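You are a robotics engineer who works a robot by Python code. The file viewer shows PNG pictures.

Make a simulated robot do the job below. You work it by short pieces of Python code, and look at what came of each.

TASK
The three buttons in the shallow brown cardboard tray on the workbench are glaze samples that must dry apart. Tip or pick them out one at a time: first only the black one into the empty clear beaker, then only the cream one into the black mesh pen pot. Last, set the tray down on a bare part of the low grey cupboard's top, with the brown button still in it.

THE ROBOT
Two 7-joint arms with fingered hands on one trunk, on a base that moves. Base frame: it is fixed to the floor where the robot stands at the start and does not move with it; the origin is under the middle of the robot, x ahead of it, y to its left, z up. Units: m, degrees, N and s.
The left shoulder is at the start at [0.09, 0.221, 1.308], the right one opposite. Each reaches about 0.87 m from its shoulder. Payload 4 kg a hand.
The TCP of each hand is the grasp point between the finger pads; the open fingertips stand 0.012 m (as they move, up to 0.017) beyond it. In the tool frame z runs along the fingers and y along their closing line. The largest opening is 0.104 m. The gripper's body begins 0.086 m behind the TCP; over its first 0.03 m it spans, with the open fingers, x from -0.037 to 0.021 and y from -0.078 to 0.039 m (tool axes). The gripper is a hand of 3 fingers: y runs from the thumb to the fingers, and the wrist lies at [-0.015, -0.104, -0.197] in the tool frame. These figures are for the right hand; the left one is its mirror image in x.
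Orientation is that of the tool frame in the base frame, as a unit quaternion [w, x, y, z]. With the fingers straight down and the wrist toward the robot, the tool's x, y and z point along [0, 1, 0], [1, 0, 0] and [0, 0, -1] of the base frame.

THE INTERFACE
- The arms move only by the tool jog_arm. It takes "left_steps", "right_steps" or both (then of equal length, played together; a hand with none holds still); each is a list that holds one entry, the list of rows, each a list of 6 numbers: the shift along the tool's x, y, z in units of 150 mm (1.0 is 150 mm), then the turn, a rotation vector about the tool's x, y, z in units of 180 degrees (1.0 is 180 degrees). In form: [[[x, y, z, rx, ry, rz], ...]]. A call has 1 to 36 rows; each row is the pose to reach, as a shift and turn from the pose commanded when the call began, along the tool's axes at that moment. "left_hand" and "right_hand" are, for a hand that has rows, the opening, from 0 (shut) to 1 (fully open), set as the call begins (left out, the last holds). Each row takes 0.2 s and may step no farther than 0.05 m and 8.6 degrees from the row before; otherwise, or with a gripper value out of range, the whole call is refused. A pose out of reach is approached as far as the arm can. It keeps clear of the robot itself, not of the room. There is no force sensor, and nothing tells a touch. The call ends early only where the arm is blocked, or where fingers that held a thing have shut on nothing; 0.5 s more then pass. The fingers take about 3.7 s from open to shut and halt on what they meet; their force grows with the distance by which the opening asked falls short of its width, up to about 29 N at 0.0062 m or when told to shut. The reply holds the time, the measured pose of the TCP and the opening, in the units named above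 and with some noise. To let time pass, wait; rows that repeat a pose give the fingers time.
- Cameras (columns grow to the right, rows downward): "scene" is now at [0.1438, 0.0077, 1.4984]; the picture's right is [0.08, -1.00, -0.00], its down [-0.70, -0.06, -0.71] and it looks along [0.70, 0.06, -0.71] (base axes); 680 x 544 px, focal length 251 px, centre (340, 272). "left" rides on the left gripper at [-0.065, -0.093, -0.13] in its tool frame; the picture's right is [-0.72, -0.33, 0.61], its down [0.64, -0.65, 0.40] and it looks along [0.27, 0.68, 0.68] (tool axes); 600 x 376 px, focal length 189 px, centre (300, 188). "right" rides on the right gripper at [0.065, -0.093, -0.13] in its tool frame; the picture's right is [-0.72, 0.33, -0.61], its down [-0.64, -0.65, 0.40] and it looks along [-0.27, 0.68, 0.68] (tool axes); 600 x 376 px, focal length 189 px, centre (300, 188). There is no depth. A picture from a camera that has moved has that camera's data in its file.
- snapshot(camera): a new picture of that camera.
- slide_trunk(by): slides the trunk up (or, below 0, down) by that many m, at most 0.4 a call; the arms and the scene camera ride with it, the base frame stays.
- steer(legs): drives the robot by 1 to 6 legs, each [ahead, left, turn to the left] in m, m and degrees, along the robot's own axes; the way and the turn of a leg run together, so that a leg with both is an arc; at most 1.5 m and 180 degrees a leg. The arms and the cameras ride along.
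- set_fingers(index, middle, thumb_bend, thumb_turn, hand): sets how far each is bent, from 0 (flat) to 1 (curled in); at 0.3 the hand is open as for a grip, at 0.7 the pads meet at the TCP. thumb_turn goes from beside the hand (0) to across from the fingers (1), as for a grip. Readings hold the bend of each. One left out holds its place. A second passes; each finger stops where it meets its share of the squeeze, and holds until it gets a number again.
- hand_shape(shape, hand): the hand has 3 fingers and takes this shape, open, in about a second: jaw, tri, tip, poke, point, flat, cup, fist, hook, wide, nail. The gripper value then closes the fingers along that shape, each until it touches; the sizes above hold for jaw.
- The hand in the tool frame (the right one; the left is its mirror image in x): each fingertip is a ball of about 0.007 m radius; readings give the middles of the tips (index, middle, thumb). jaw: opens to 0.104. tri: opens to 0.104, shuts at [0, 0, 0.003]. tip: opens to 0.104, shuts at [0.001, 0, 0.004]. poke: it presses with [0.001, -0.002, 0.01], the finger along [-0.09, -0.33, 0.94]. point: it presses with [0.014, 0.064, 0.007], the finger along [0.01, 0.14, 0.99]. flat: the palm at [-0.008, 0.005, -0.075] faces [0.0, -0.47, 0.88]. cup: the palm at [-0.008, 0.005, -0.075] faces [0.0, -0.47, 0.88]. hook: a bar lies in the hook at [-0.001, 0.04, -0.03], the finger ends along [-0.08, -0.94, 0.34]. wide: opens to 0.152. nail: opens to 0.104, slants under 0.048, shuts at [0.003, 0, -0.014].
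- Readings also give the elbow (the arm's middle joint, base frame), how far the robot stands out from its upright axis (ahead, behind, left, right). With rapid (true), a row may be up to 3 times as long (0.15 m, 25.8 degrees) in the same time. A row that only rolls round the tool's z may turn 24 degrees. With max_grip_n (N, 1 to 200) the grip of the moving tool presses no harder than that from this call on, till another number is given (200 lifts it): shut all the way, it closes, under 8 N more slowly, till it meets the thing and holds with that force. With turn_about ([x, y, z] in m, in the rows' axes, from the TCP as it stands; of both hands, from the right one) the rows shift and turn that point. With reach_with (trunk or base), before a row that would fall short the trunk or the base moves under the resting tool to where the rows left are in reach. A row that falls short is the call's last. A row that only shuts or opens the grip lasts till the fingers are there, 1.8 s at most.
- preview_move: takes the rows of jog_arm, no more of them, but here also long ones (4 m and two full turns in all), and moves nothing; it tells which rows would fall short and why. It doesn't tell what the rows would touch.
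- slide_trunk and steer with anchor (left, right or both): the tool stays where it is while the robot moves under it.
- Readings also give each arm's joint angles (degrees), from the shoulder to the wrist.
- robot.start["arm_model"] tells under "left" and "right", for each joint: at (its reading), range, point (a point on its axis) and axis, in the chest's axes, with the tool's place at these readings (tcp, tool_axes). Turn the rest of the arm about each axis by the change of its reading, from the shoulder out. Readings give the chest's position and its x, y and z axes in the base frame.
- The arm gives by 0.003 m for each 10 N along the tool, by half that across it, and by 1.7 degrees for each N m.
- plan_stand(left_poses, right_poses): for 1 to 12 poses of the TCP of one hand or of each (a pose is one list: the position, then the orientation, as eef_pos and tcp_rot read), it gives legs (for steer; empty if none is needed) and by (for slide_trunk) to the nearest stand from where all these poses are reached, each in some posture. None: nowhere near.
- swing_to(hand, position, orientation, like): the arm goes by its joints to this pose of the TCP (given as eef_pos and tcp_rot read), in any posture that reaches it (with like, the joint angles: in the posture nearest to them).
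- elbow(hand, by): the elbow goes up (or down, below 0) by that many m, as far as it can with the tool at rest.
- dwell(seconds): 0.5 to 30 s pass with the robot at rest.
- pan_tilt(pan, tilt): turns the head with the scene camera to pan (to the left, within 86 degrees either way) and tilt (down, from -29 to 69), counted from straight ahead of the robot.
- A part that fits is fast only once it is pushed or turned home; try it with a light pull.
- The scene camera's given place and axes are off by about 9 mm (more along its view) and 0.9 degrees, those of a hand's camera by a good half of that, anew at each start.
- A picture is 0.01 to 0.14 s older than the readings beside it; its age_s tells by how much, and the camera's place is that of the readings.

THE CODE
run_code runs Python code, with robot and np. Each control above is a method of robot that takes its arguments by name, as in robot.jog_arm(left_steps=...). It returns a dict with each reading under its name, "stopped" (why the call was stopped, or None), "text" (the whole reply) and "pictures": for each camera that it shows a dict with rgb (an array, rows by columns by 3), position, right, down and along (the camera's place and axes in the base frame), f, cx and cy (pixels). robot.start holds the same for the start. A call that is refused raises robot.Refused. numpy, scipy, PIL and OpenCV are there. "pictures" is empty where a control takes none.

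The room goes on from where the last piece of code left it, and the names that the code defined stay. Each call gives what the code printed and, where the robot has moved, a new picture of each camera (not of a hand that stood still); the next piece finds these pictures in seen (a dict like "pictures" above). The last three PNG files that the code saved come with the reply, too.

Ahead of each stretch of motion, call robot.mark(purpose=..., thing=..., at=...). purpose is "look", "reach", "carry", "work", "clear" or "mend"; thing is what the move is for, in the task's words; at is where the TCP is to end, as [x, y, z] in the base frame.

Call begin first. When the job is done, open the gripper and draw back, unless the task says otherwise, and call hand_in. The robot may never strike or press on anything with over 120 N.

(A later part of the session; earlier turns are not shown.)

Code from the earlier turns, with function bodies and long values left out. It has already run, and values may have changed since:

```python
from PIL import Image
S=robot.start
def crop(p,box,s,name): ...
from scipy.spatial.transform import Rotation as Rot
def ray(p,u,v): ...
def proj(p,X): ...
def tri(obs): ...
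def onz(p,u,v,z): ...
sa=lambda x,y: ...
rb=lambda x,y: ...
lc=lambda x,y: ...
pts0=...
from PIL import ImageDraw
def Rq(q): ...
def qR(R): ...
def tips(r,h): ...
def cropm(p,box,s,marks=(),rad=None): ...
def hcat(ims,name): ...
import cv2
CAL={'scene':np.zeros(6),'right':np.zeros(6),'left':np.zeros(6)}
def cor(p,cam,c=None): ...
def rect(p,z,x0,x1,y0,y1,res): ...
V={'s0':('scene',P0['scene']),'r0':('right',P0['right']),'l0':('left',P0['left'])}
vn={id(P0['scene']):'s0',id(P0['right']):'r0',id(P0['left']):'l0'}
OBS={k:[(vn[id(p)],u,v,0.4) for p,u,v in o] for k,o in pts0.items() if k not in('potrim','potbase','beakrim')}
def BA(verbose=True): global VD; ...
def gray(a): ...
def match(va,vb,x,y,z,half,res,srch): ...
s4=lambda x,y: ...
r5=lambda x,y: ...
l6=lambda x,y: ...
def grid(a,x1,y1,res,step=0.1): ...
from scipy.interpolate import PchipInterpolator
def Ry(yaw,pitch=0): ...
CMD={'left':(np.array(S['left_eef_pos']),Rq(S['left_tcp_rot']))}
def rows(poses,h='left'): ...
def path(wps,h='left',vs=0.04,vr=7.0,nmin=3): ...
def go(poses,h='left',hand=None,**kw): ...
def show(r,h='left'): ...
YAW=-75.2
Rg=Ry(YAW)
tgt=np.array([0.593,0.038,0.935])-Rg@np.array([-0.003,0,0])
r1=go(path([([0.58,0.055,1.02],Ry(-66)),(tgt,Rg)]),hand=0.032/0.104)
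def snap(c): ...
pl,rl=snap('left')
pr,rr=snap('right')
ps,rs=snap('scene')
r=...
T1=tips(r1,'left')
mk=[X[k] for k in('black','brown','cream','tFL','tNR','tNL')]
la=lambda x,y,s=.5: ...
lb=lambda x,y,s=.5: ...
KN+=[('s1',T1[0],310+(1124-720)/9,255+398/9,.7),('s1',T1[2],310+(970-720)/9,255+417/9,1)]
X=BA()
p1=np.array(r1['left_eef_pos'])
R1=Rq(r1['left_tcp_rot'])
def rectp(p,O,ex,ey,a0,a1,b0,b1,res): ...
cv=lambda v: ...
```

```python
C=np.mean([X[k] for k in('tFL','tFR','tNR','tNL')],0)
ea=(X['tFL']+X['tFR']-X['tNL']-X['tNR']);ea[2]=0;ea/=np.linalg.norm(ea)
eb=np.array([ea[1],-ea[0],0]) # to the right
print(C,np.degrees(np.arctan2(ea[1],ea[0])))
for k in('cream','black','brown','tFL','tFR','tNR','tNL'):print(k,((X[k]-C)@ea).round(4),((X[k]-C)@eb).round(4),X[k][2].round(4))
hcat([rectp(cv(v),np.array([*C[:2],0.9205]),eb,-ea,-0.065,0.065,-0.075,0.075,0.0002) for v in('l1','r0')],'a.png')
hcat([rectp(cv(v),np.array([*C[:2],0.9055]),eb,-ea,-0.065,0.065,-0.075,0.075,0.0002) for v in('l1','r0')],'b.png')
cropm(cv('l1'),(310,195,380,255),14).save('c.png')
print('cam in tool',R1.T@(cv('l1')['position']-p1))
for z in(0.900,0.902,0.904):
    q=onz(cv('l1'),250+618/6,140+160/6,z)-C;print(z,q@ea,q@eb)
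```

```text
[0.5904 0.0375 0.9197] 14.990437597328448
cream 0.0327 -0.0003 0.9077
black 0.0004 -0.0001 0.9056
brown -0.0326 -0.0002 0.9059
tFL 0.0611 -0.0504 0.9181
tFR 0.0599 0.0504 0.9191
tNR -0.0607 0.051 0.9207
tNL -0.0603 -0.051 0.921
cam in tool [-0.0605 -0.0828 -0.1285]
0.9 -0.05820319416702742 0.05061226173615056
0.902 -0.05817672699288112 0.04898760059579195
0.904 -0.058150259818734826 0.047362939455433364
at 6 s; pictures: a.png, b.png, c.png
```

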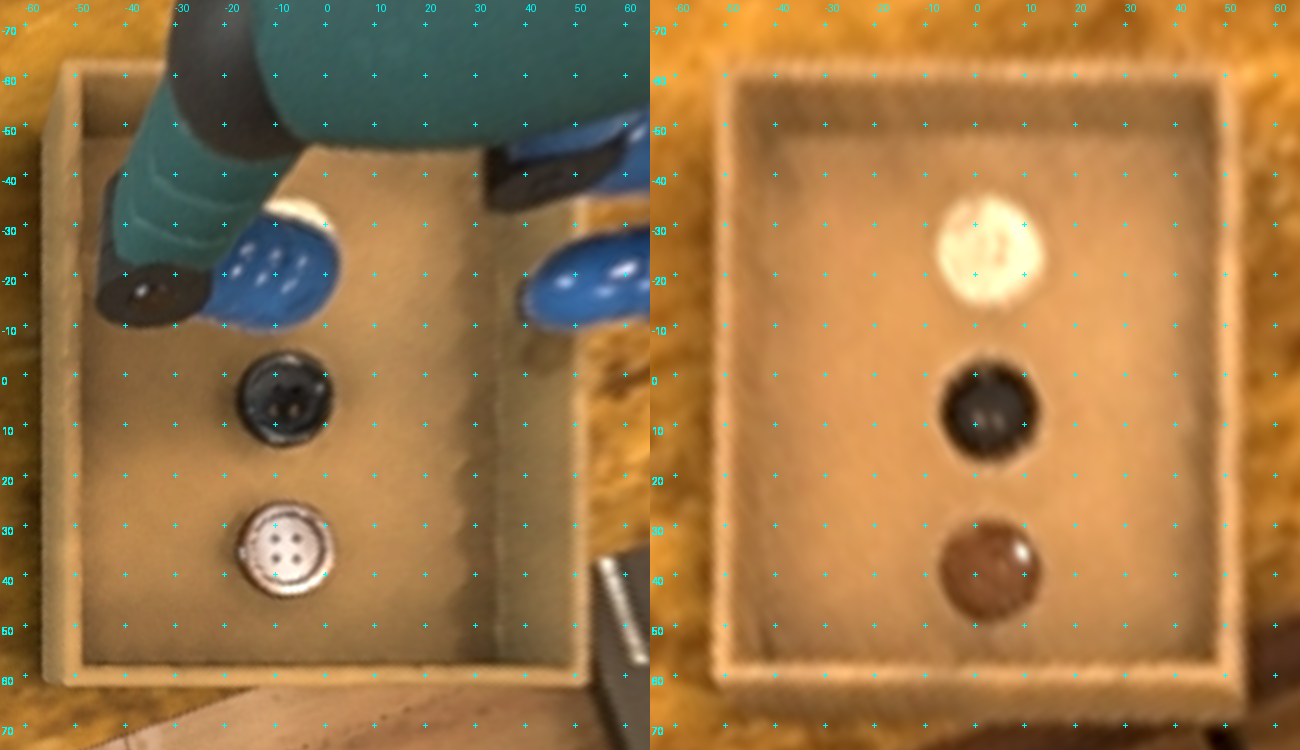

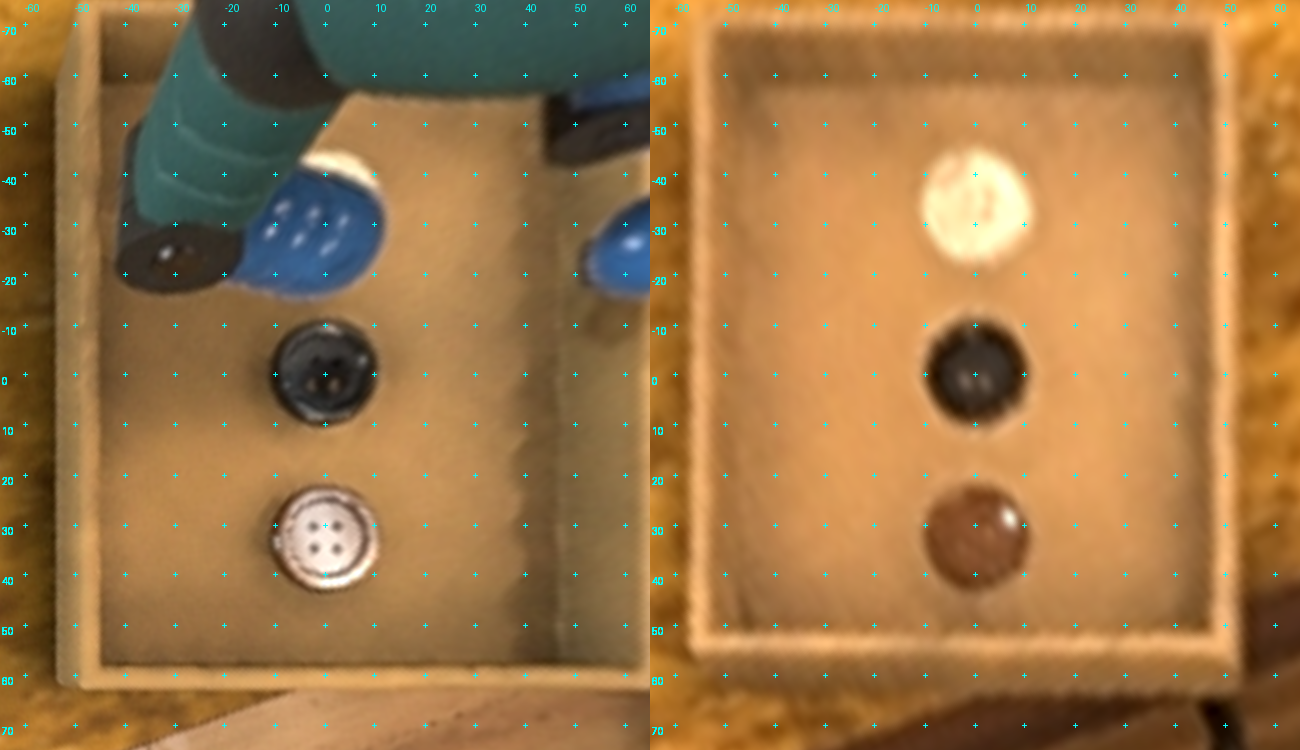

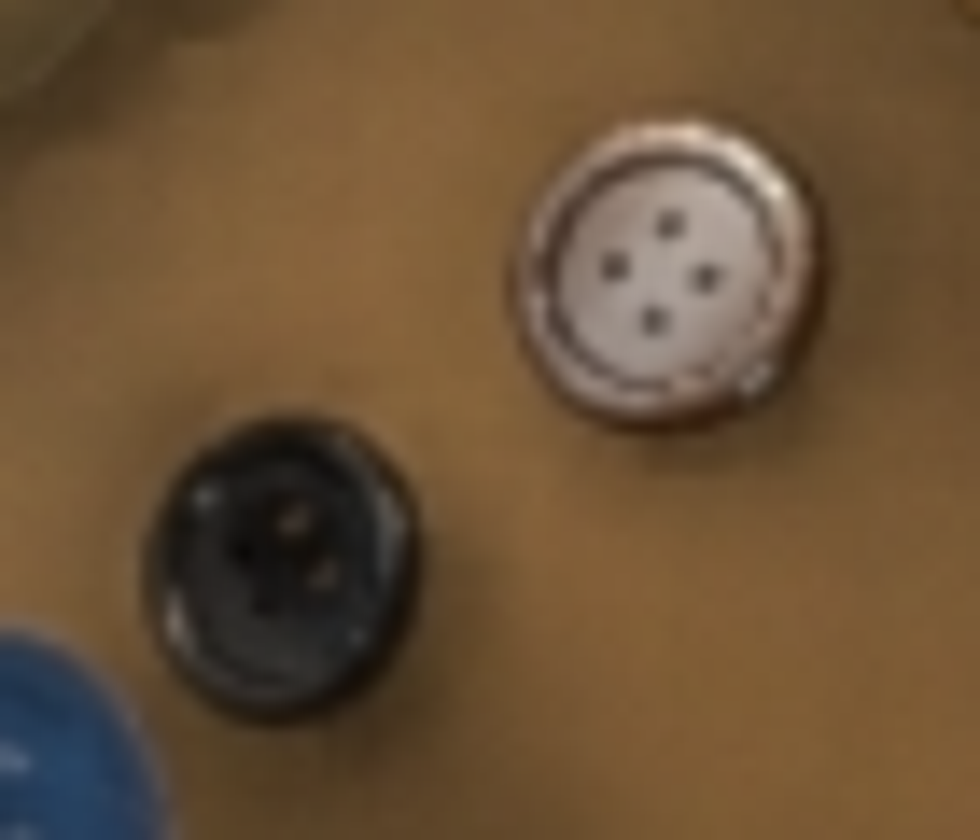

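```python
def camR(p): return np.stack([p['right'],p['down'],p['along']],1)
offs=[]
for r in(S,r1):
    p=r['pictures'].get('left')
    if p is not None:
        R=Rq(r['left_tcp_rot']);offs.append((R.T@(p['position']-np.array(r['left_eef_pos'])),R.T@camR(p)));print(offs[-1])
for i in range(4):
    p,r=snap('left');print(p['position'],p['along'],r['text'])
print(seen['left']['position'] if 'left' in seen else seen.keys())
print('pred',p1+R1@offs[0][0])
```

```text
(array([-0.065 , -0.0922, -0.1295]), array([[-0.7181,  0.6418,  0.2692],
       [-0.3263, -0.6521,  0.6844],
       [ 0.6148,  0.4036,  0.6776]]))
[0.5089 0.1117 1.0673] [ 0.4341 -0.5912 -0.6798] taken
[0.5089 0.1117 1.0673] [ 0.4341 -0.5912 -0.6798] taken
[0.5089 0.1117 1.0673] [ 0.4341 -0.5912 -0.6798] taken
[0.5089 0.1117 1.0673] [ 0.4341 -0.5912 -0.6798] taken
[0.5089 0.1117 1.0673]
pred [0.5079 0.1121 1.0667]
at 6 s; pictures: none, as the robot has not moved
```

```python
CMD['left']=(np.array([0.5950,0.0391,0.9371]),CMD['left'][1])
Rb=Ry(-33)
pb=np.array([*X['black'][:2],0.901])+np.array([0.0003,-0.0003,0])-Rb@np.array([-0.002,-0.001,0])
robot.mark(purpose='reach',thing='black button',at=[float(pb[0]),float(pb[1]),0.895])
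r2=go(path([(pb+[0,0,0.017],Ry(-36)),(pb,Rb)],vs=0.012),hand=0.029/0.104)
def look(n,r,extra=()):
    for c,k in(('left','l'),('right','r'),('scene','s')):V[k+n]=(c,snap(c)[0])
    return tips(r,'left')
def bright(im,g=1.4): return Image.fromarray(np.clip(np.asarray(im)*g,0,255).astype('uint8'))
T2=look('2',r2)
bright(cropm(cv('l2'),(250,140,445,340),6,list(T2[[0,2]])+[X['black']])).save('a.png')
hcat([bright(cropm(cv('r2'),(100,90,220,215),6,list(T2[[0,2]]))),bright(cropm(cv('s2'),(310,265,380,345),9,list(T2[[0,2]])))],'b.png')
```

```text
t | 8.1 | stopped | None | eef_pos=[0.5925, 0.0399, 0.9015] | opening=0.0281 | bend=[0.7, 0.93, 0.5, 1.0] | fingertips=[[-0.002, 0.0218, -0.0134], [0.0084, -0.0031, -0.0466], [-0.0023, -0.0213, -0.0149]] | joint angles=[42.0, 34.5, -52.8, 92.7, 38.5, -57.2, 26.4] | elbow=[0.3061, 0.3546, 1.11] | chest | [0.0034, -0.0012, 1.293] | base | [-0.0007, 0.0028, -0.0]
tips world [[0.6098, 0.0264, 0.9148], [0.5947, 0.0486, 0.9481], [0.5734, 0.0495, 0.9165]]
aim [0.593  0.0386 0.901 ] rot err [-0.0087  0.2562  0.1294]
at 8 s; pictures: scene, left, a.png, b.png
```

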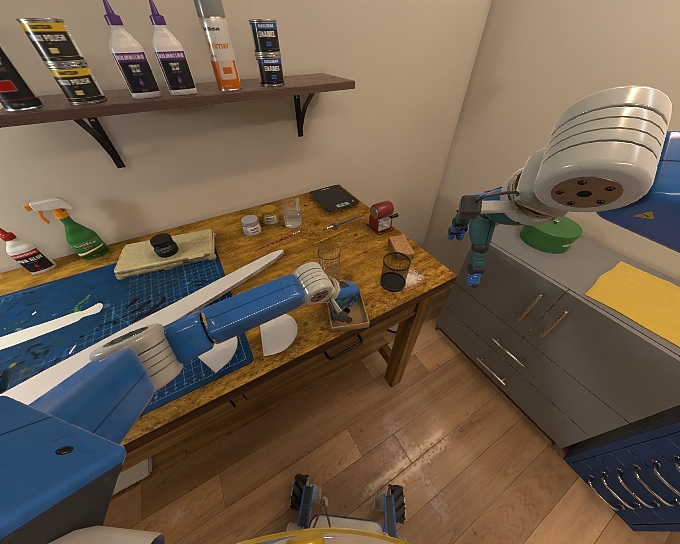

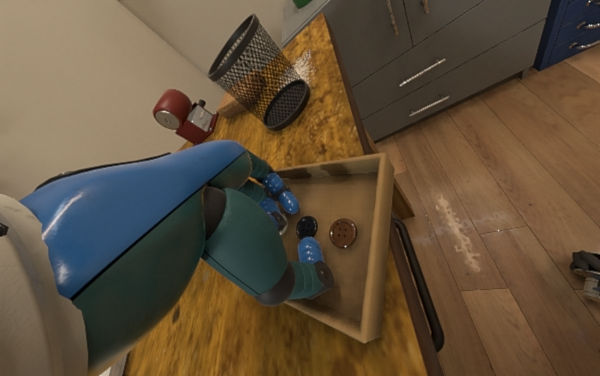

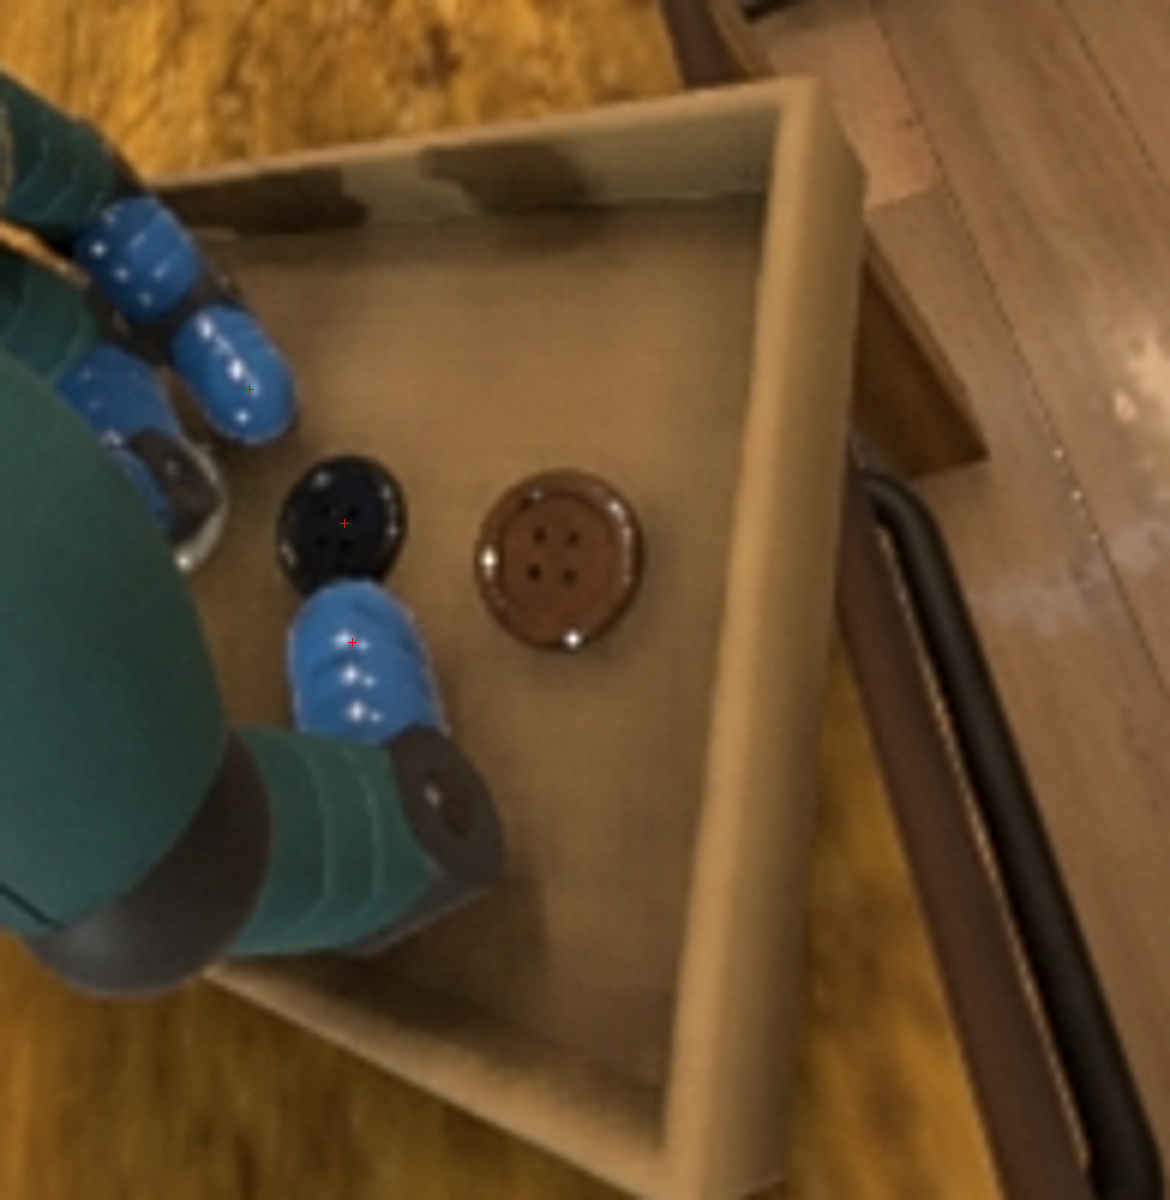

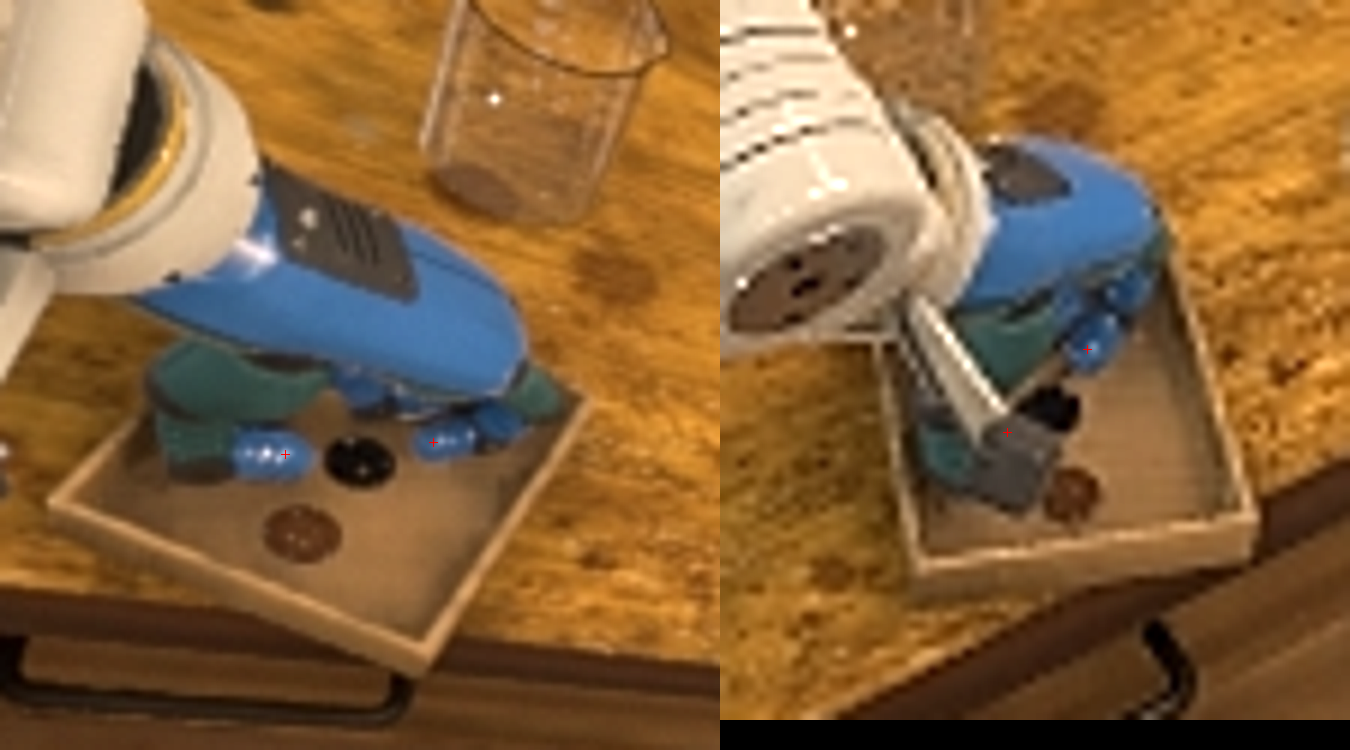

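```python
l2=lambda x,y,s=.5:('l2',250+x/6,140+y/6,s)
OBS['black'].append(l2(342,529));OBS['brown'].append(l2(560,560));OBS['tNR'].append(l2(797,88,.8))
OBS['brownholes']=[('l1',310+661/14,195+271/14,.3),l2(555,556,.3)]
KN+=[('l2',T2[0],250+250/6,140+395/6,.7),('l2',T2[2],250+353/6,140+645/6,1.2)]
X=BA()
p2=np.array(r2['left_eef_pos']);R2=Rq(r2['left_tcp_rot'])
print('black in tool',R2.T@(X['black']-p2))
print('cam raw in tool',R2.T@(V['l2'][1]['position']-p2))
for z in(0.900,0.902,0.904):
    print(z,[((onz(cv('l2'),250+x/6,140+y/6,z)-C)@eb).round(4) for x,y in((760,192),(450,214))],((onz(cv('l1'),250+618/6,140+160/6,z)-C)@eb).round(4))
for z in(0.920,0.921,0.922):
    print(z,[((onz(cv('l2'),250+x/6,140+y/6,z)-C)@eb).round(4) for x,y in((780,100),(450,148),(665,1160),(225,962))])
```

```text
rms 0.48748764615482454 384
scene [-5.0462 -2.5481  6.4399] [ 0.571  -0.5302 -0.0044] sd [1.8172 1.2652 1.1719] [0.1225 0.1724 0.1464]
right [-2.6434  5.0713  6.0039] [-0.0121 -0.5254 -0.4441] sd [0.9695 0.8947 1.1522] [0.1513 0.1418 0.1404]
left [-4.4597 -3.392   7.6642] [-0.2073  0.3135  0.1747] sd [0.4965 0.6484 0.9982] [0.1561 0.1088 0.1391]
{'T': (np.float64(0.899), np.float64(0.0016))}
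cream [0.6218 0.0466 0.908 ] [0.0013 0.0007 0.0021]
black [0.5906 0.038  0.906 ] [0.0008 0.0004 0.0011]
brown [0.5586 0.0296 0.9061] [0.0007 0.0004 0.0012]
tFL [0.6362 0.1023 0.9185] [0.0014 0.0007 0.0021]
tFR [0.6612 0.0047 0.9195] [0.0017 0.0008 0.0026]
tNR [ 0.5451 -0.027   0.9215] [0.0008 0.0006 0.0013]
tNL [0.5188 0.0713 0.9214] [0.0007 0.0005 0.0016]
knot [0.7265 0.2035 0.899 ] [0.0015 0.0011 0.0016]
knot2 [0.9732 0.0289 0.899 ] [0.0024 0.0015 0.0016]
stain [0.7327 0.044  0.8991] [0.0015 0.0009 0.0016]
cloth1 [ 0.8152 -0.8093  0.7986] [0.0042 0.0062 0.004 ]
cloth2 [ 1.0179 -1.0622  0.8002] [0.0069 0.01   0.0051]
doorgap [ 0.8379 -0.7683  0.7949] [0.0043 0.0061 0.0042]
doorbot [ 0.8287 -0.7533  0.4826] [0.0049 0.008  0.008 ]
h1 [ 0.881  -0.6816  0.3684] [0.0059 0.0085 0.0103]
h2 [ 0.8479 -0.6455  0.2257] [0.01   0.0119 0.0195]
h3 [ 0.7411 -0.7826  0.1633] [0.0049 0.0098 0.0131]
tcorner [ 0.7709 -0.3192  0.8988] [0.0023 0.0023 0.0022]
foot [ 1.1586 -0.5467  0.0018] [0.0452 0.0259 0.0715]
foot2 [ 0.5224 -1.0149 -0.0229] [0.0042 0.0118 0.0155]
cloth3 [ 0.5595 -1.0134  0.7989] [0.0035 0.0105 0.0048]
cloth4 [ 0.7592 -1.2601  0.7997] [0.0058 0.0162 0.006 ]
knob [ 1.1445 -0.8185  0.8973] [0.0075 0.0079 0.0039]
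thumbIP [0.5745 0.084  0.96  ] [0.0016 0.0008 0.0026]
brownholes [0.5587 0.0295 0.9068] [0.0006 0.0004 0.0011]
KN [('s0', [-0.2, 0.0]), ('s0', [-0.0, -0.2]), ('s0', [-0.1, -0.3]), ('s0', [-0.1, 0.1]), ('s0', [-0.2, -0.2]), ('s0', [-1.1, -0.4]), ('r0', [-0.3, -0.2]), ('r0', [-0.4, -0.0]), ('r0', [-0.5, -2.7]), ('l0', [-0.5, -0.1]), ('l0', [-0.4, -0.2]), ('l0', [-2.1, -3.9]), ('l1', [0.7, 0.8]), ('l1', [0.4, 0.3]), ('r1', [0.6, 0.2]), ('r1', [-0.4, 0.2]), ('s1', [-0.0, 0.1]), ('s1', [0.1, -0.0]), ('l2', [-0.0, -0.6]), ('l2', [-0.2, -0.3])]
black in tool [-0.0026 -0.0006 -0.0045]
cam raw in tool [-0.0642 -0.0925 -0.1294]
0.9 [np.float64(0.0502), np.float64(0.0511)] 0.0507
0.902 [np.float64(0.049), np.float64(0.05)] 0.049
0.904 [np.float64(0.0479), np.float64(0.0488)] 0.0474
0.92 [np.float64(0.0505), np.float64(0.0501), np.float64(-0.0504), np.float64(-0.0517)]
0.921 [np.float64(0.0498), np.float64(0.0494), np.float64(-0.0502), np.float64(-0.0514)]
0.922 [np.float64(0.0491), np.float64(0.0488), np.float64(-0.0499), np.float64(-0.0512)]
at 8 s; pictures: none, as the robot has not moved
```

```python
pb2=pb+Rb@np.array([-0.0005,0,0]);pb2[2]=0.8948
r3=go([(pb2+[0,0,0.003],Rb),(pb2,Rb)])
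T3=look('3',r3)
r4=go([(pb2,Rb)],hand=0,max_grip_n=5)
T4=look('4',r4)
hcat([bright(cropm(cv('l3'),(250,160,380,310),5)),bright(cropm(cv('l4'),(250,160,380,310),5))],'a.png')
hcat([bright(cropm(cv('r3'),(100,110,210,210),6)),bright(cropm(cv('r4'),(100,110,210,210),6))],'b.png')
print(r4['text'])
```

```text
t | 8.8 | stopped | None | eef_pos=[0.5929, 0.0377, 0.8978] | opening=0.0284 | bend=[0.71, 0.93, 0.5, 1.0] | fingertips=[[-0.0019, 0.0217, -0.0134], [0.0084, -0.0031, -0.0466], [-0.0023, -0.0213, -0.0149]] | joint angles=[41.8, 34.0, -52.9, 92.0, 38.0, -56.4, 26.2] | elbow=[0.3084, 0.3534, 1.1076] | chest | [0.0036, -0.0004, 1.2935] | base | [-0.0007, 0.0028, -0.0]
tips world [[0.6101, 0.0244, 0.9113], [0.5947, 0.0467, 0.9444], [0.5737, 0.0474, 0.9126]]
aim [0.5927 0.0381 0.8948] rot err [-0.3022 -0.1641  0.1294]
t | 10.1 | stopped | None | eef_pos=[0.5924, 0.0376, 0.8981] | opening=0.0175 | bend=[0.73, 0.96, 0.5, 1.0] | fingertips=[[-0.0033, 0.0157, -0.014], [0.0097, -0.0036, -0.0517], [-0.0022, -0.017, -0.0154]] | joint angles=[41.8, 34.0, -53.0, 92.1, 37.6, -56.7, 26.4] | elbow=[0.3027, 0.3561, 1.1103] | chest | [0.0034, -0.0005, 1.2935] | base | [-0.0007, 0.0028, -0.0]
tips world [[0.6037, 0.0262, 0.9121], [0.5945, 0.0476, 0.9498], [0.5769, 0.045, 0.9135]]
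aim [0.5927 0.0381 0.8948] rot err [ 0.1093 -0.2014 -0.026 ]
t: 10.1
left_eef_pos: [0.5924, 0.0376, 0.8981]
left_tcp_rot: [0.0, 0.879, 0.477, 0.002]
left_opening: 0.0175
left_shape: nail
left_bend: [0.73, 0.96, 0.5, 1.0]
left_fingertips: [[-0.0033, 0.0157, -0.014], [0.0097, -0.0036, -0.0517], [-0.0022, -0.017, -0.0154]]
left_joint angles: [41.8, 34.0, -53.0, 92.1, 37.6, -56.7, 26.4]
left_elbow: [0.3027, 0.3561, 1.1103]
right_eef_pos: [0.4835, -0.1609, 1.2206]
right_tcp_rot: [-0.001, 0.707, 0.707, -0.001]
right_opening: 0.1036
right_shape: jaw
right_bend: [0.3, 0.3, 0.3, 0.97]
right_fingertips: [[0.0061, 0.0584, 0.0028], [-0.011, 0.0591, 0.0036], [-0.0004, -0.0593, 0.002]]
right_joint angles: [66.0, 68.2, -37.0, 132.4, -110.9, 98.3, -108.8]
right_elbow: [0.2979, -0.4695, 1.3142]
left joints allow a turn about the tool's z of: [100.0, -150.0]
trunk travel left (down, up): [-0.709, 0.231]
robot x, y, heading: [-0.0007, 0.0028, -0.0]
stands out: [0.645, 0.33, 0.432, 0.541]
chest position: [0.0034, -0.0005, 1.2935]
chest axes: [[1.0, 0.0, -0.0019], [0.0, 1.0, 0.0005], [0.0019, -0.0005, 1.0]]
head pan, tilt: [4.8, 44.9]
at 10 s; pictures: scene, left, a.png, b.png
```

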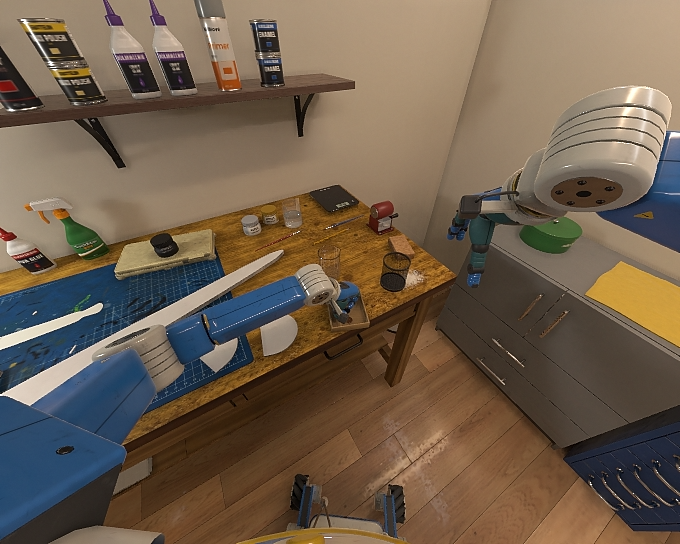

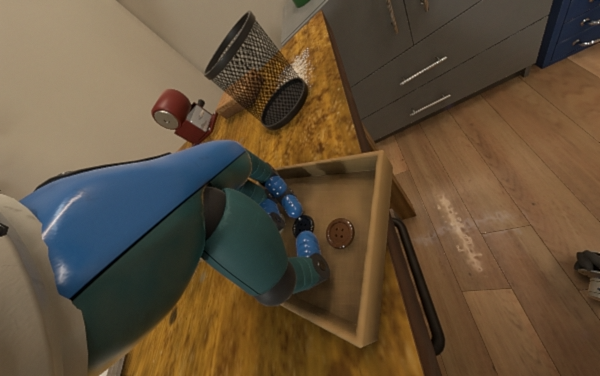

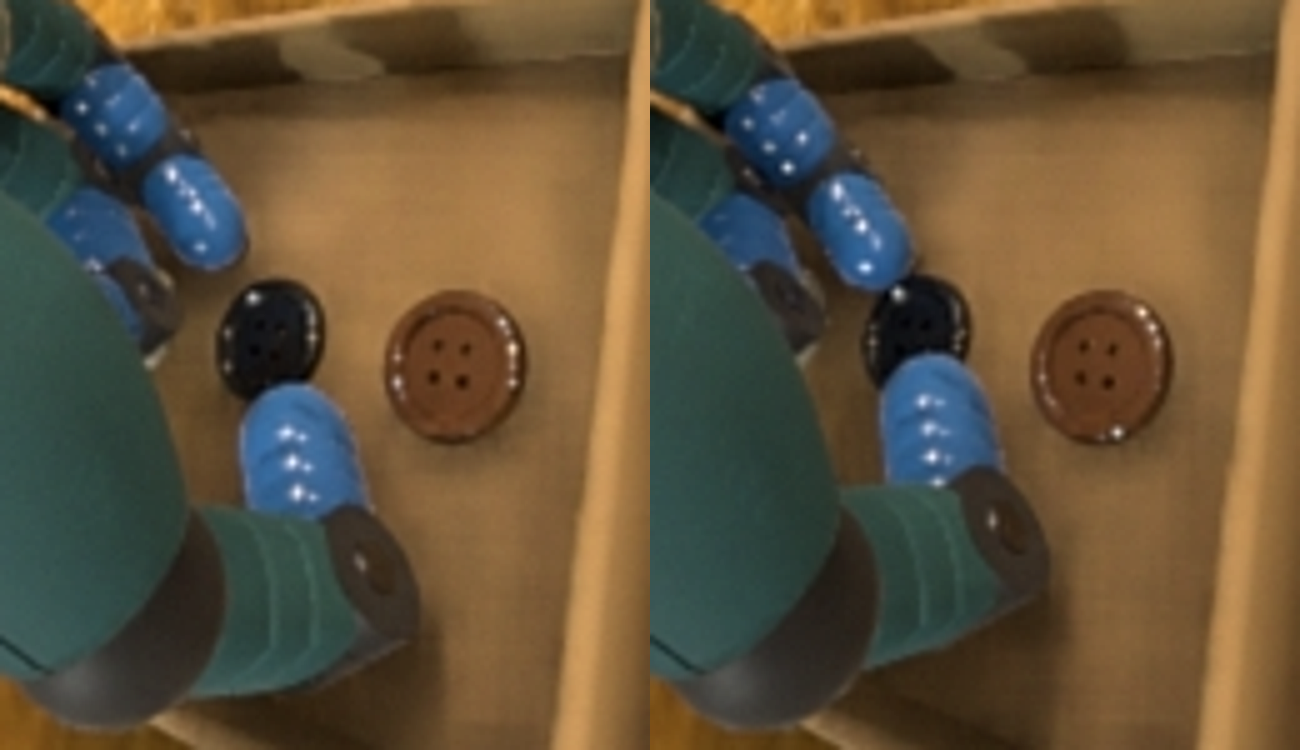

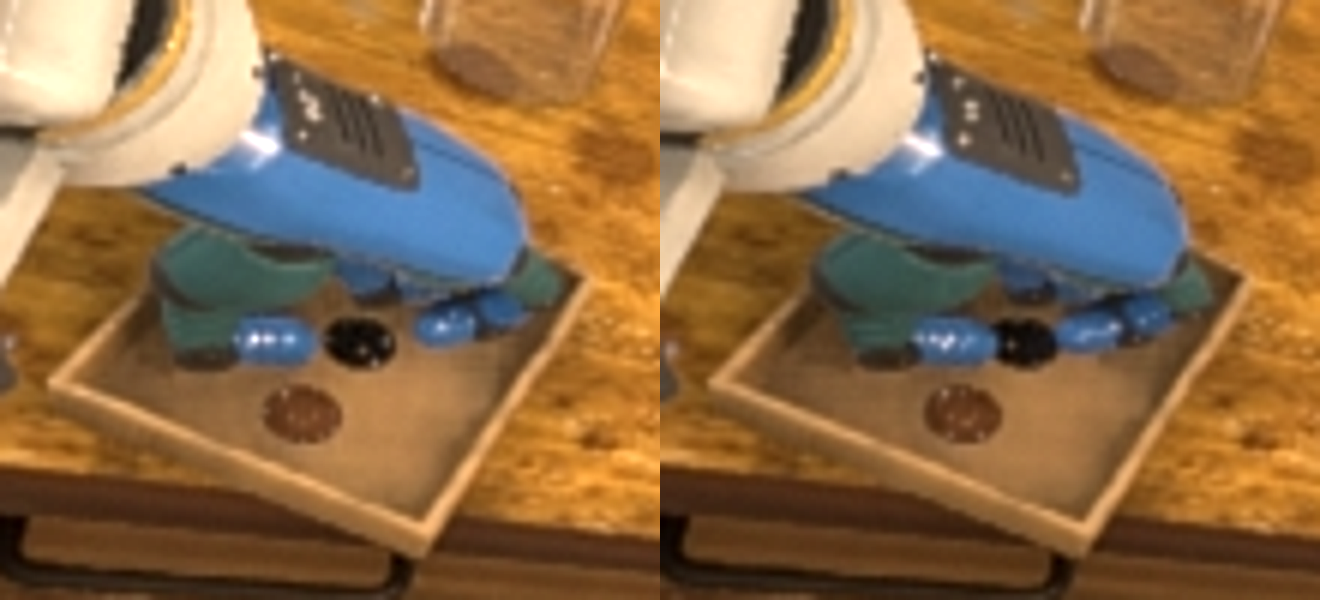

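```python
robot.mark(purpose='carry',thing='black button',at=[0.741,0.105,0.995])
r5=go([(pb2+[0,0,z],Rb) for z in(0.006,0.014,0.022,0.030,0.038,0.046)])
T5=look('5',r5)
bright(cropm(cv('l5'),(230,130,420,320),6)).save('a.png')
hcat([bright(cropm(cv('r5'),(100,70,220,210),6)),bright(cropm(cv('s5'),(305,235,380,345),8))],'b.png')
```

```text
t | 11.7 | stopped | None | eef_pos=[0.5904, 0.041, 0.9398] | opening=0.0163 | bend=[0.73, 0.99, 0.5, 1.0] | fingertips=[[-0.0035, 0.0157, -0.0129], [0.0099, -0.0034, -0.0558], [-0.0022, -0.017, -0.0154]] | joint angles=[44.8, 36.8, -51.8, 97.4, 40.9, -61.8, 28.2] | elbow=[0.3162, 0.3675, 1.1274] | chest | [0.0034, -0.0003, 1.2941] | base | [-0.0007, 0.0028, -0.0]
tips world [[0.6017, 0.0295, 0.9526], [0.5929, 0.0509, 0.9956], [0.5749, 0.0483, 0.9552]]
aim [0.5927 0.0381 0.9408] rot err [0.2562 0.0087 0.1294]
at 12 s; pictures: scene, left, a.png, b.png
```

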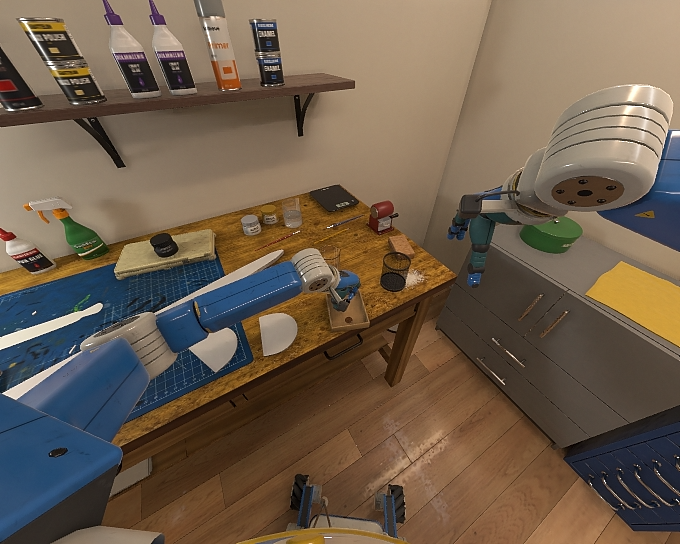

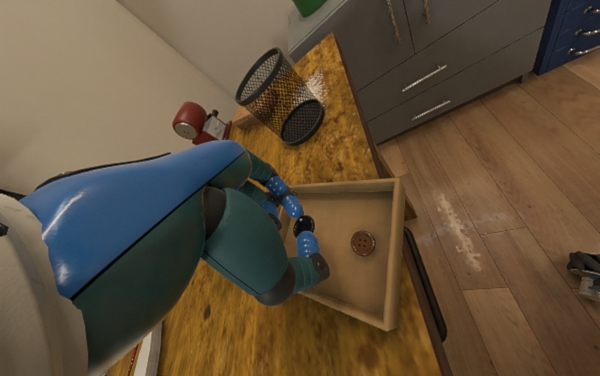

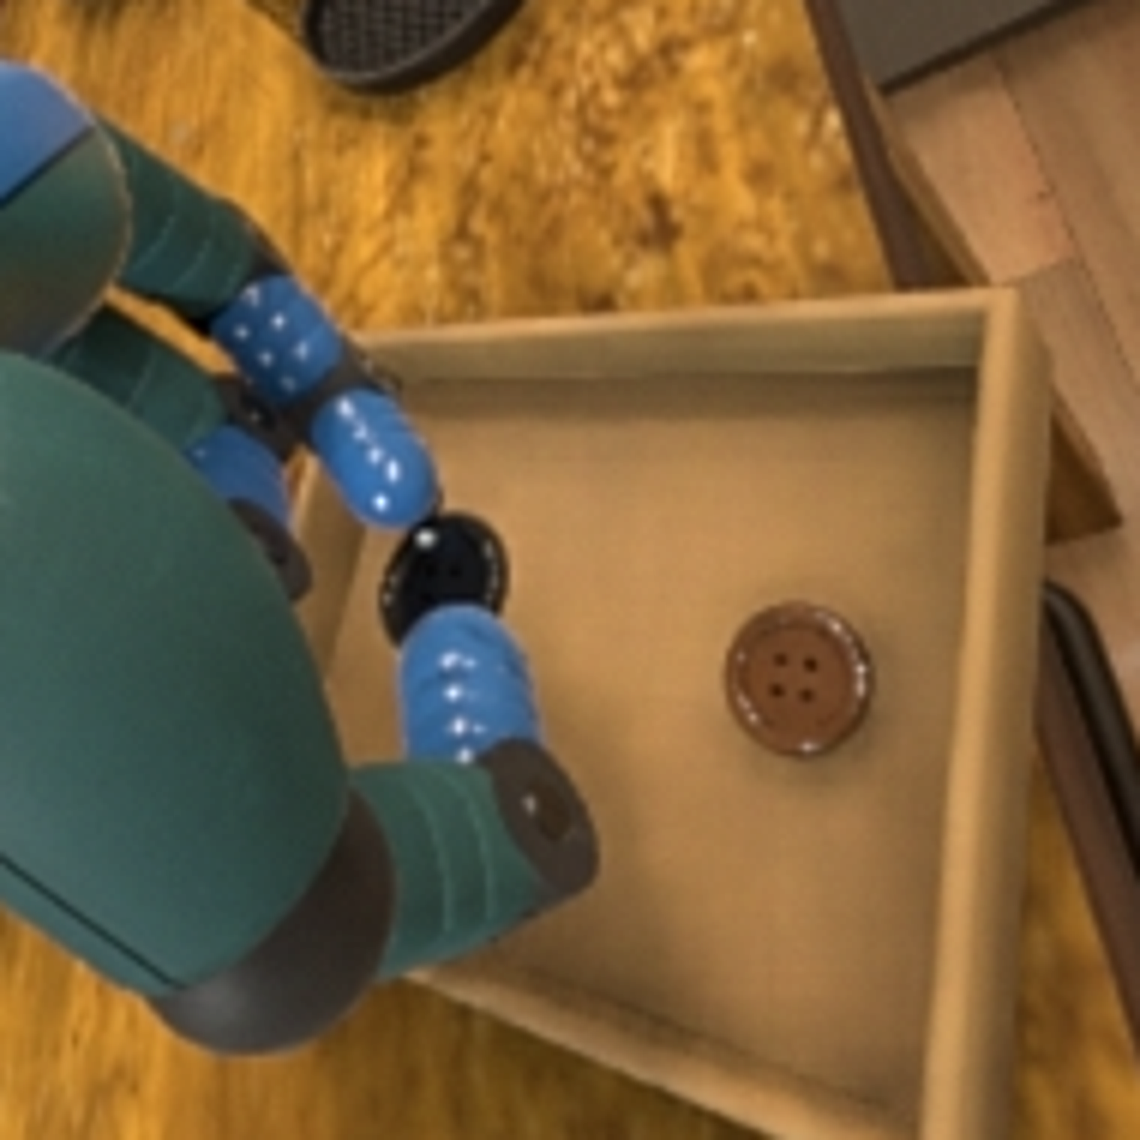

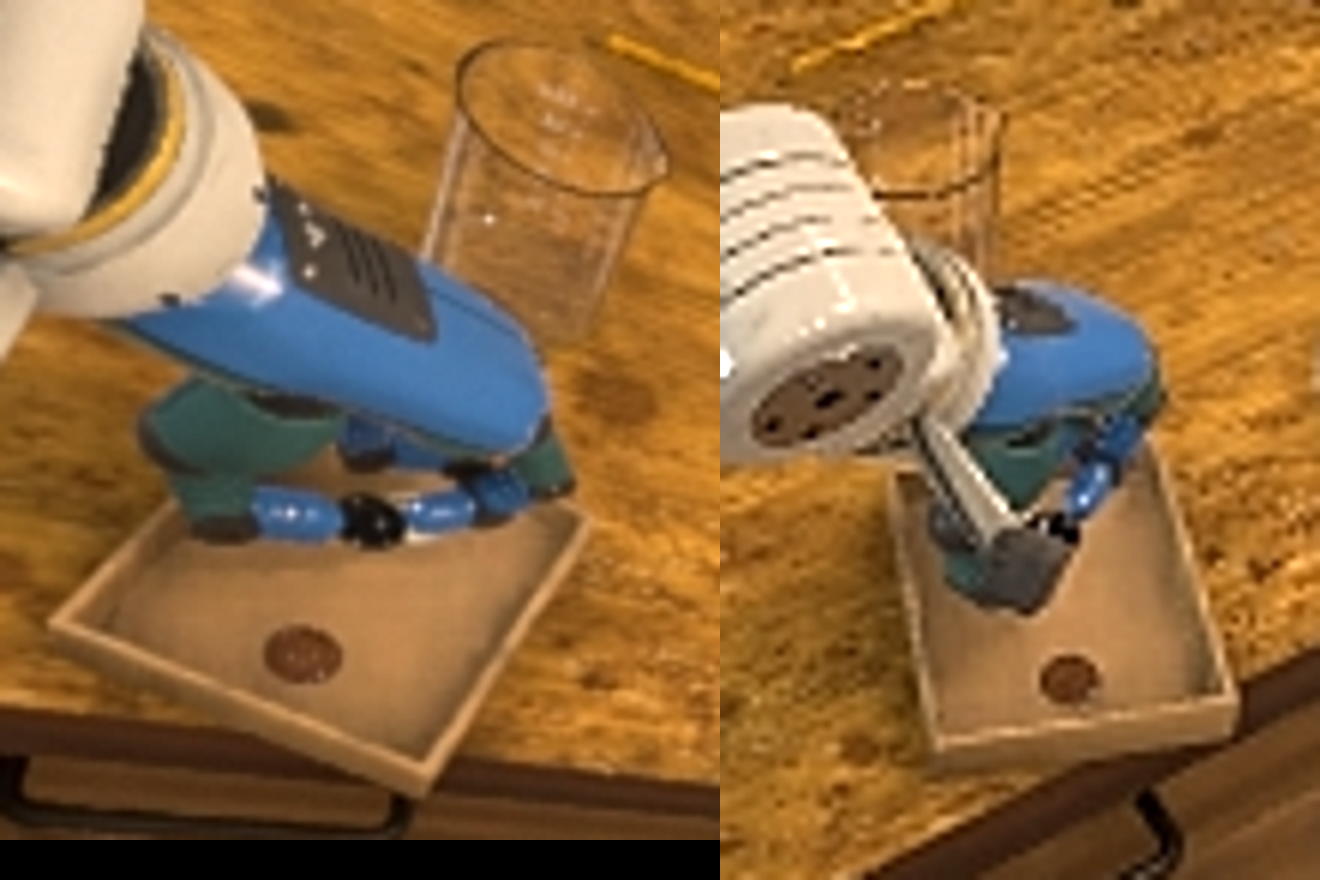

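```python
BK=tri([(cv(vn[id(p)]),u,v) for p,u,v in pts0['beakrim']])[0];PT=tri([(cv(vn[id(p)]),u,v) for p,u,v in pts0['potrim']])[0]
print(BK,PT)
pk=np.array([BK[0],BK[1],1.003])-Rb@np.array([-0.003,-0.0005,0])
ps_=path([([0.615,0.048,1.005],Rb),([0.675,0.075,1.03],Rb),(pk+[-0.012,-0.005,0.017],Rb),(pk,Rb)],vs=0.025)
print(robot.preview_move(left_steps=[rows(ps_)])['text'],len(ps_))
r6=go(ps_)
T6=look('6',r6)
ring=lambda c,r:[c+r*np.array([np.cos(a),np.sin(a),0]) for a in np.linspace(0,2*np.pi,16,endpoint=False)]
bright(cropm(cv('l6'),(220,130,420,330),5,ring(BK,0.034)+[BK])).save('a.png')
hcat([bright(cropm(cv('r6'),(120,30,240,170),6,[BK])),bright(cropm(cv('s6'),(290,195,365,305),8,[BK]))],'b.png')
```

```text
[0.7393 0.1038 0.9975] [ 0.714  -0.1013  0.9984]
every row is in reach
left fingertips at the last pose, as now bent (base frame): [[0.752, 0.096, 1.016], [0.743, 0.116, 1.059], [0.726, 0.114, 1.018]] 14
t | 14.9 | stopped | None | eef_pos=[0.7416, 0.1067, 1.0037] | opening=0.0163 | bend=[0.73, 0.99, 0.5, 1.0] | fingertips=[[-0.0035, 0.0157, -0.0129], [0.0099, -0.0034, -0.0558], [-0.0022, -0.017, -0.0154]] | joint angles=[60.3, 31.7, -44.3, 60.8, 61.7, -57.9, -2.0] | elbow=[0.3716, 0.3202, 1.19] | chest | [0.0043, 0.0001, 1.2925] | base | [-0.0007, 0.0028, -0.0]
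tips world [[0.7529, 0.0952, 1.0165], [0.7442, 0.1167, 1.0595], [0.7262, 0.114, 1.0192]]
aim [0.7414 0.1061 1.003 ] rot err [0.2015 0.1094 0.1294]
at 15 s; pictures: scene, left, a.png, b.png
```

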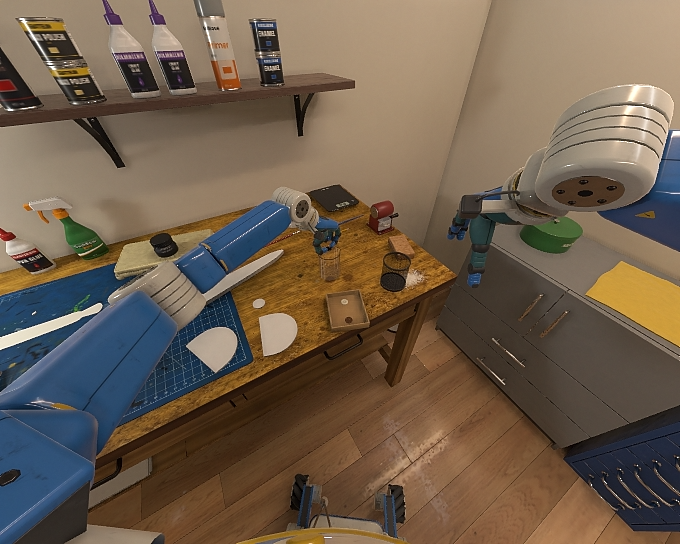

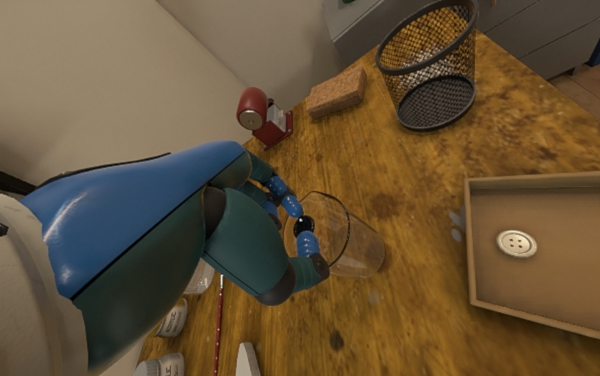

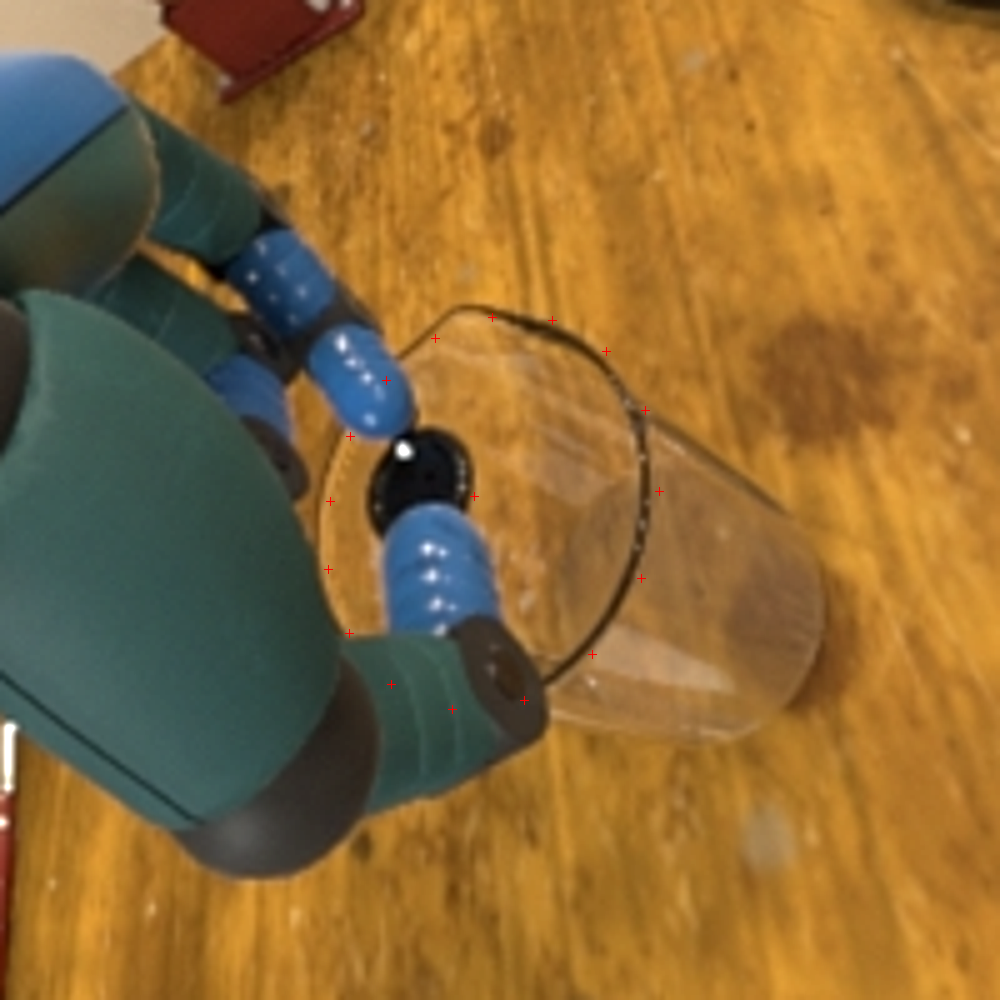

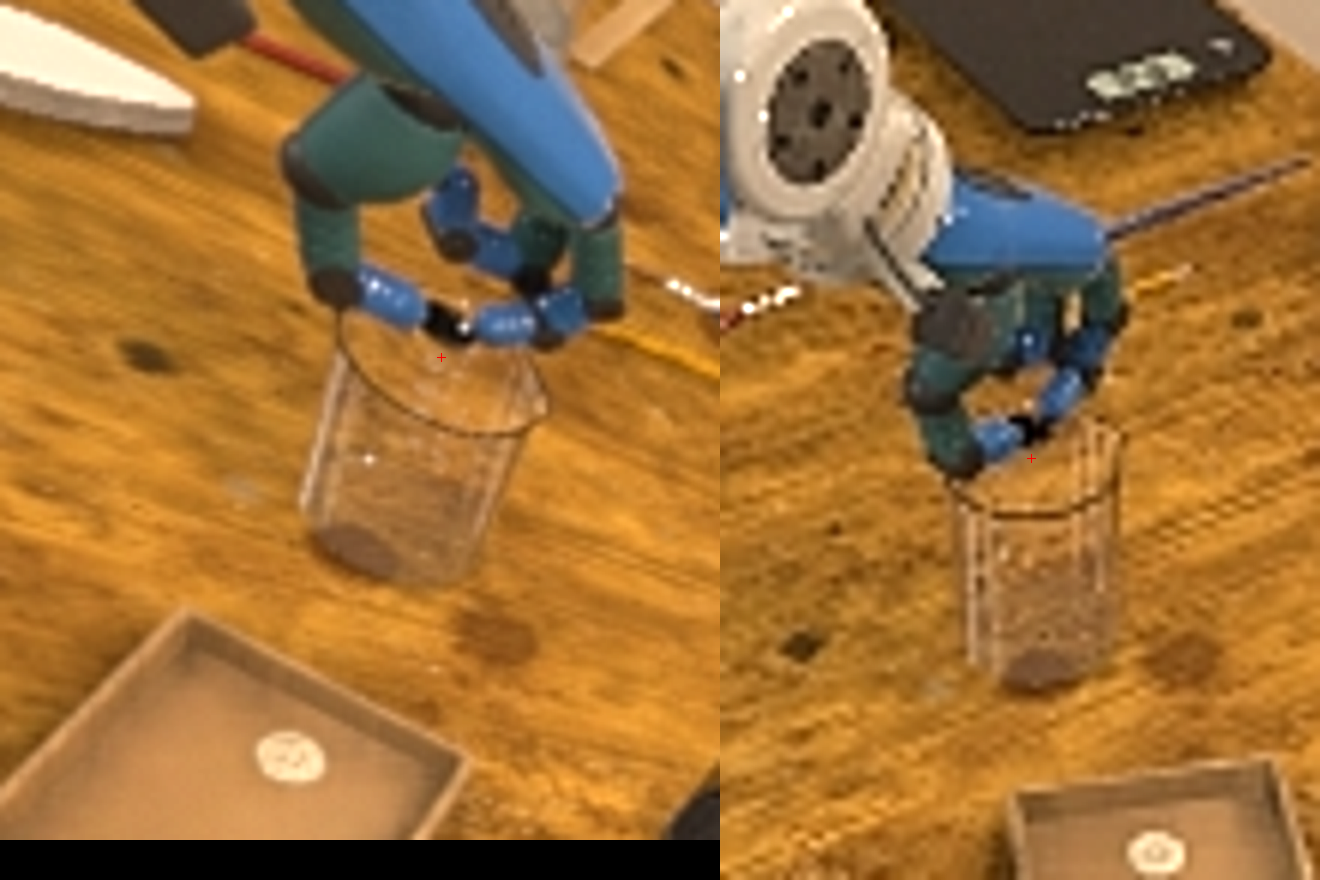

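```python
robot.mark(purpose='clear',thing='black button',at=[float(a) for a in pk])
r7=go([(pk,Rb)],hand=0.032/0.104)
T7=look('7',r7)
bright(cropm(cv('l7'),(250,150,420,310),6)).save('a.png')
bright(cropm(cv('l7'),(440,160,600,345),6,[X['cream'],X['tFL'],X['tFR']])).save('b.png')
hcat([bright(cropm(cv('r7'),(120,30,240,170),6)),bright(cropm(cv('l7'),(360,0,500,140),5,ring(PT,0.039)))],'c.png')
```

```text
t | 15.9 | stopped | None | eef_pos=[0.7415, 0.107, 1.0038] | opening=0.0309 | bend=[0.7, 0.94, 0.5, 1.0] | fingertips=[[-0.0023, 0.0224, -0.0132], [0.0092, -0.0046, -0.0485], [-0.0013, -0.0241, -0.0153]] | joint angles=[60.2, 31.7, -44.3, 60.9, 61.7, -57.9, -1.9] | elbow=[0.3716, 0.3202, 1.19] | chest | [0.0041, 0.0001, 1.2925] | base | [-0.0007, 0.0028, -0.0]
tips world [[0.7591, 0.0928, 1.0169], [0.7428, 0.117, 1.0523], [0.7206, 0.1189, 1.0192]]
aim [0.7414 0.1061 1.003 ] rot err [0.3022 0.1641 0.1294]
at 16 s; pictures: scene, left, a.png, b.png, c.png
```

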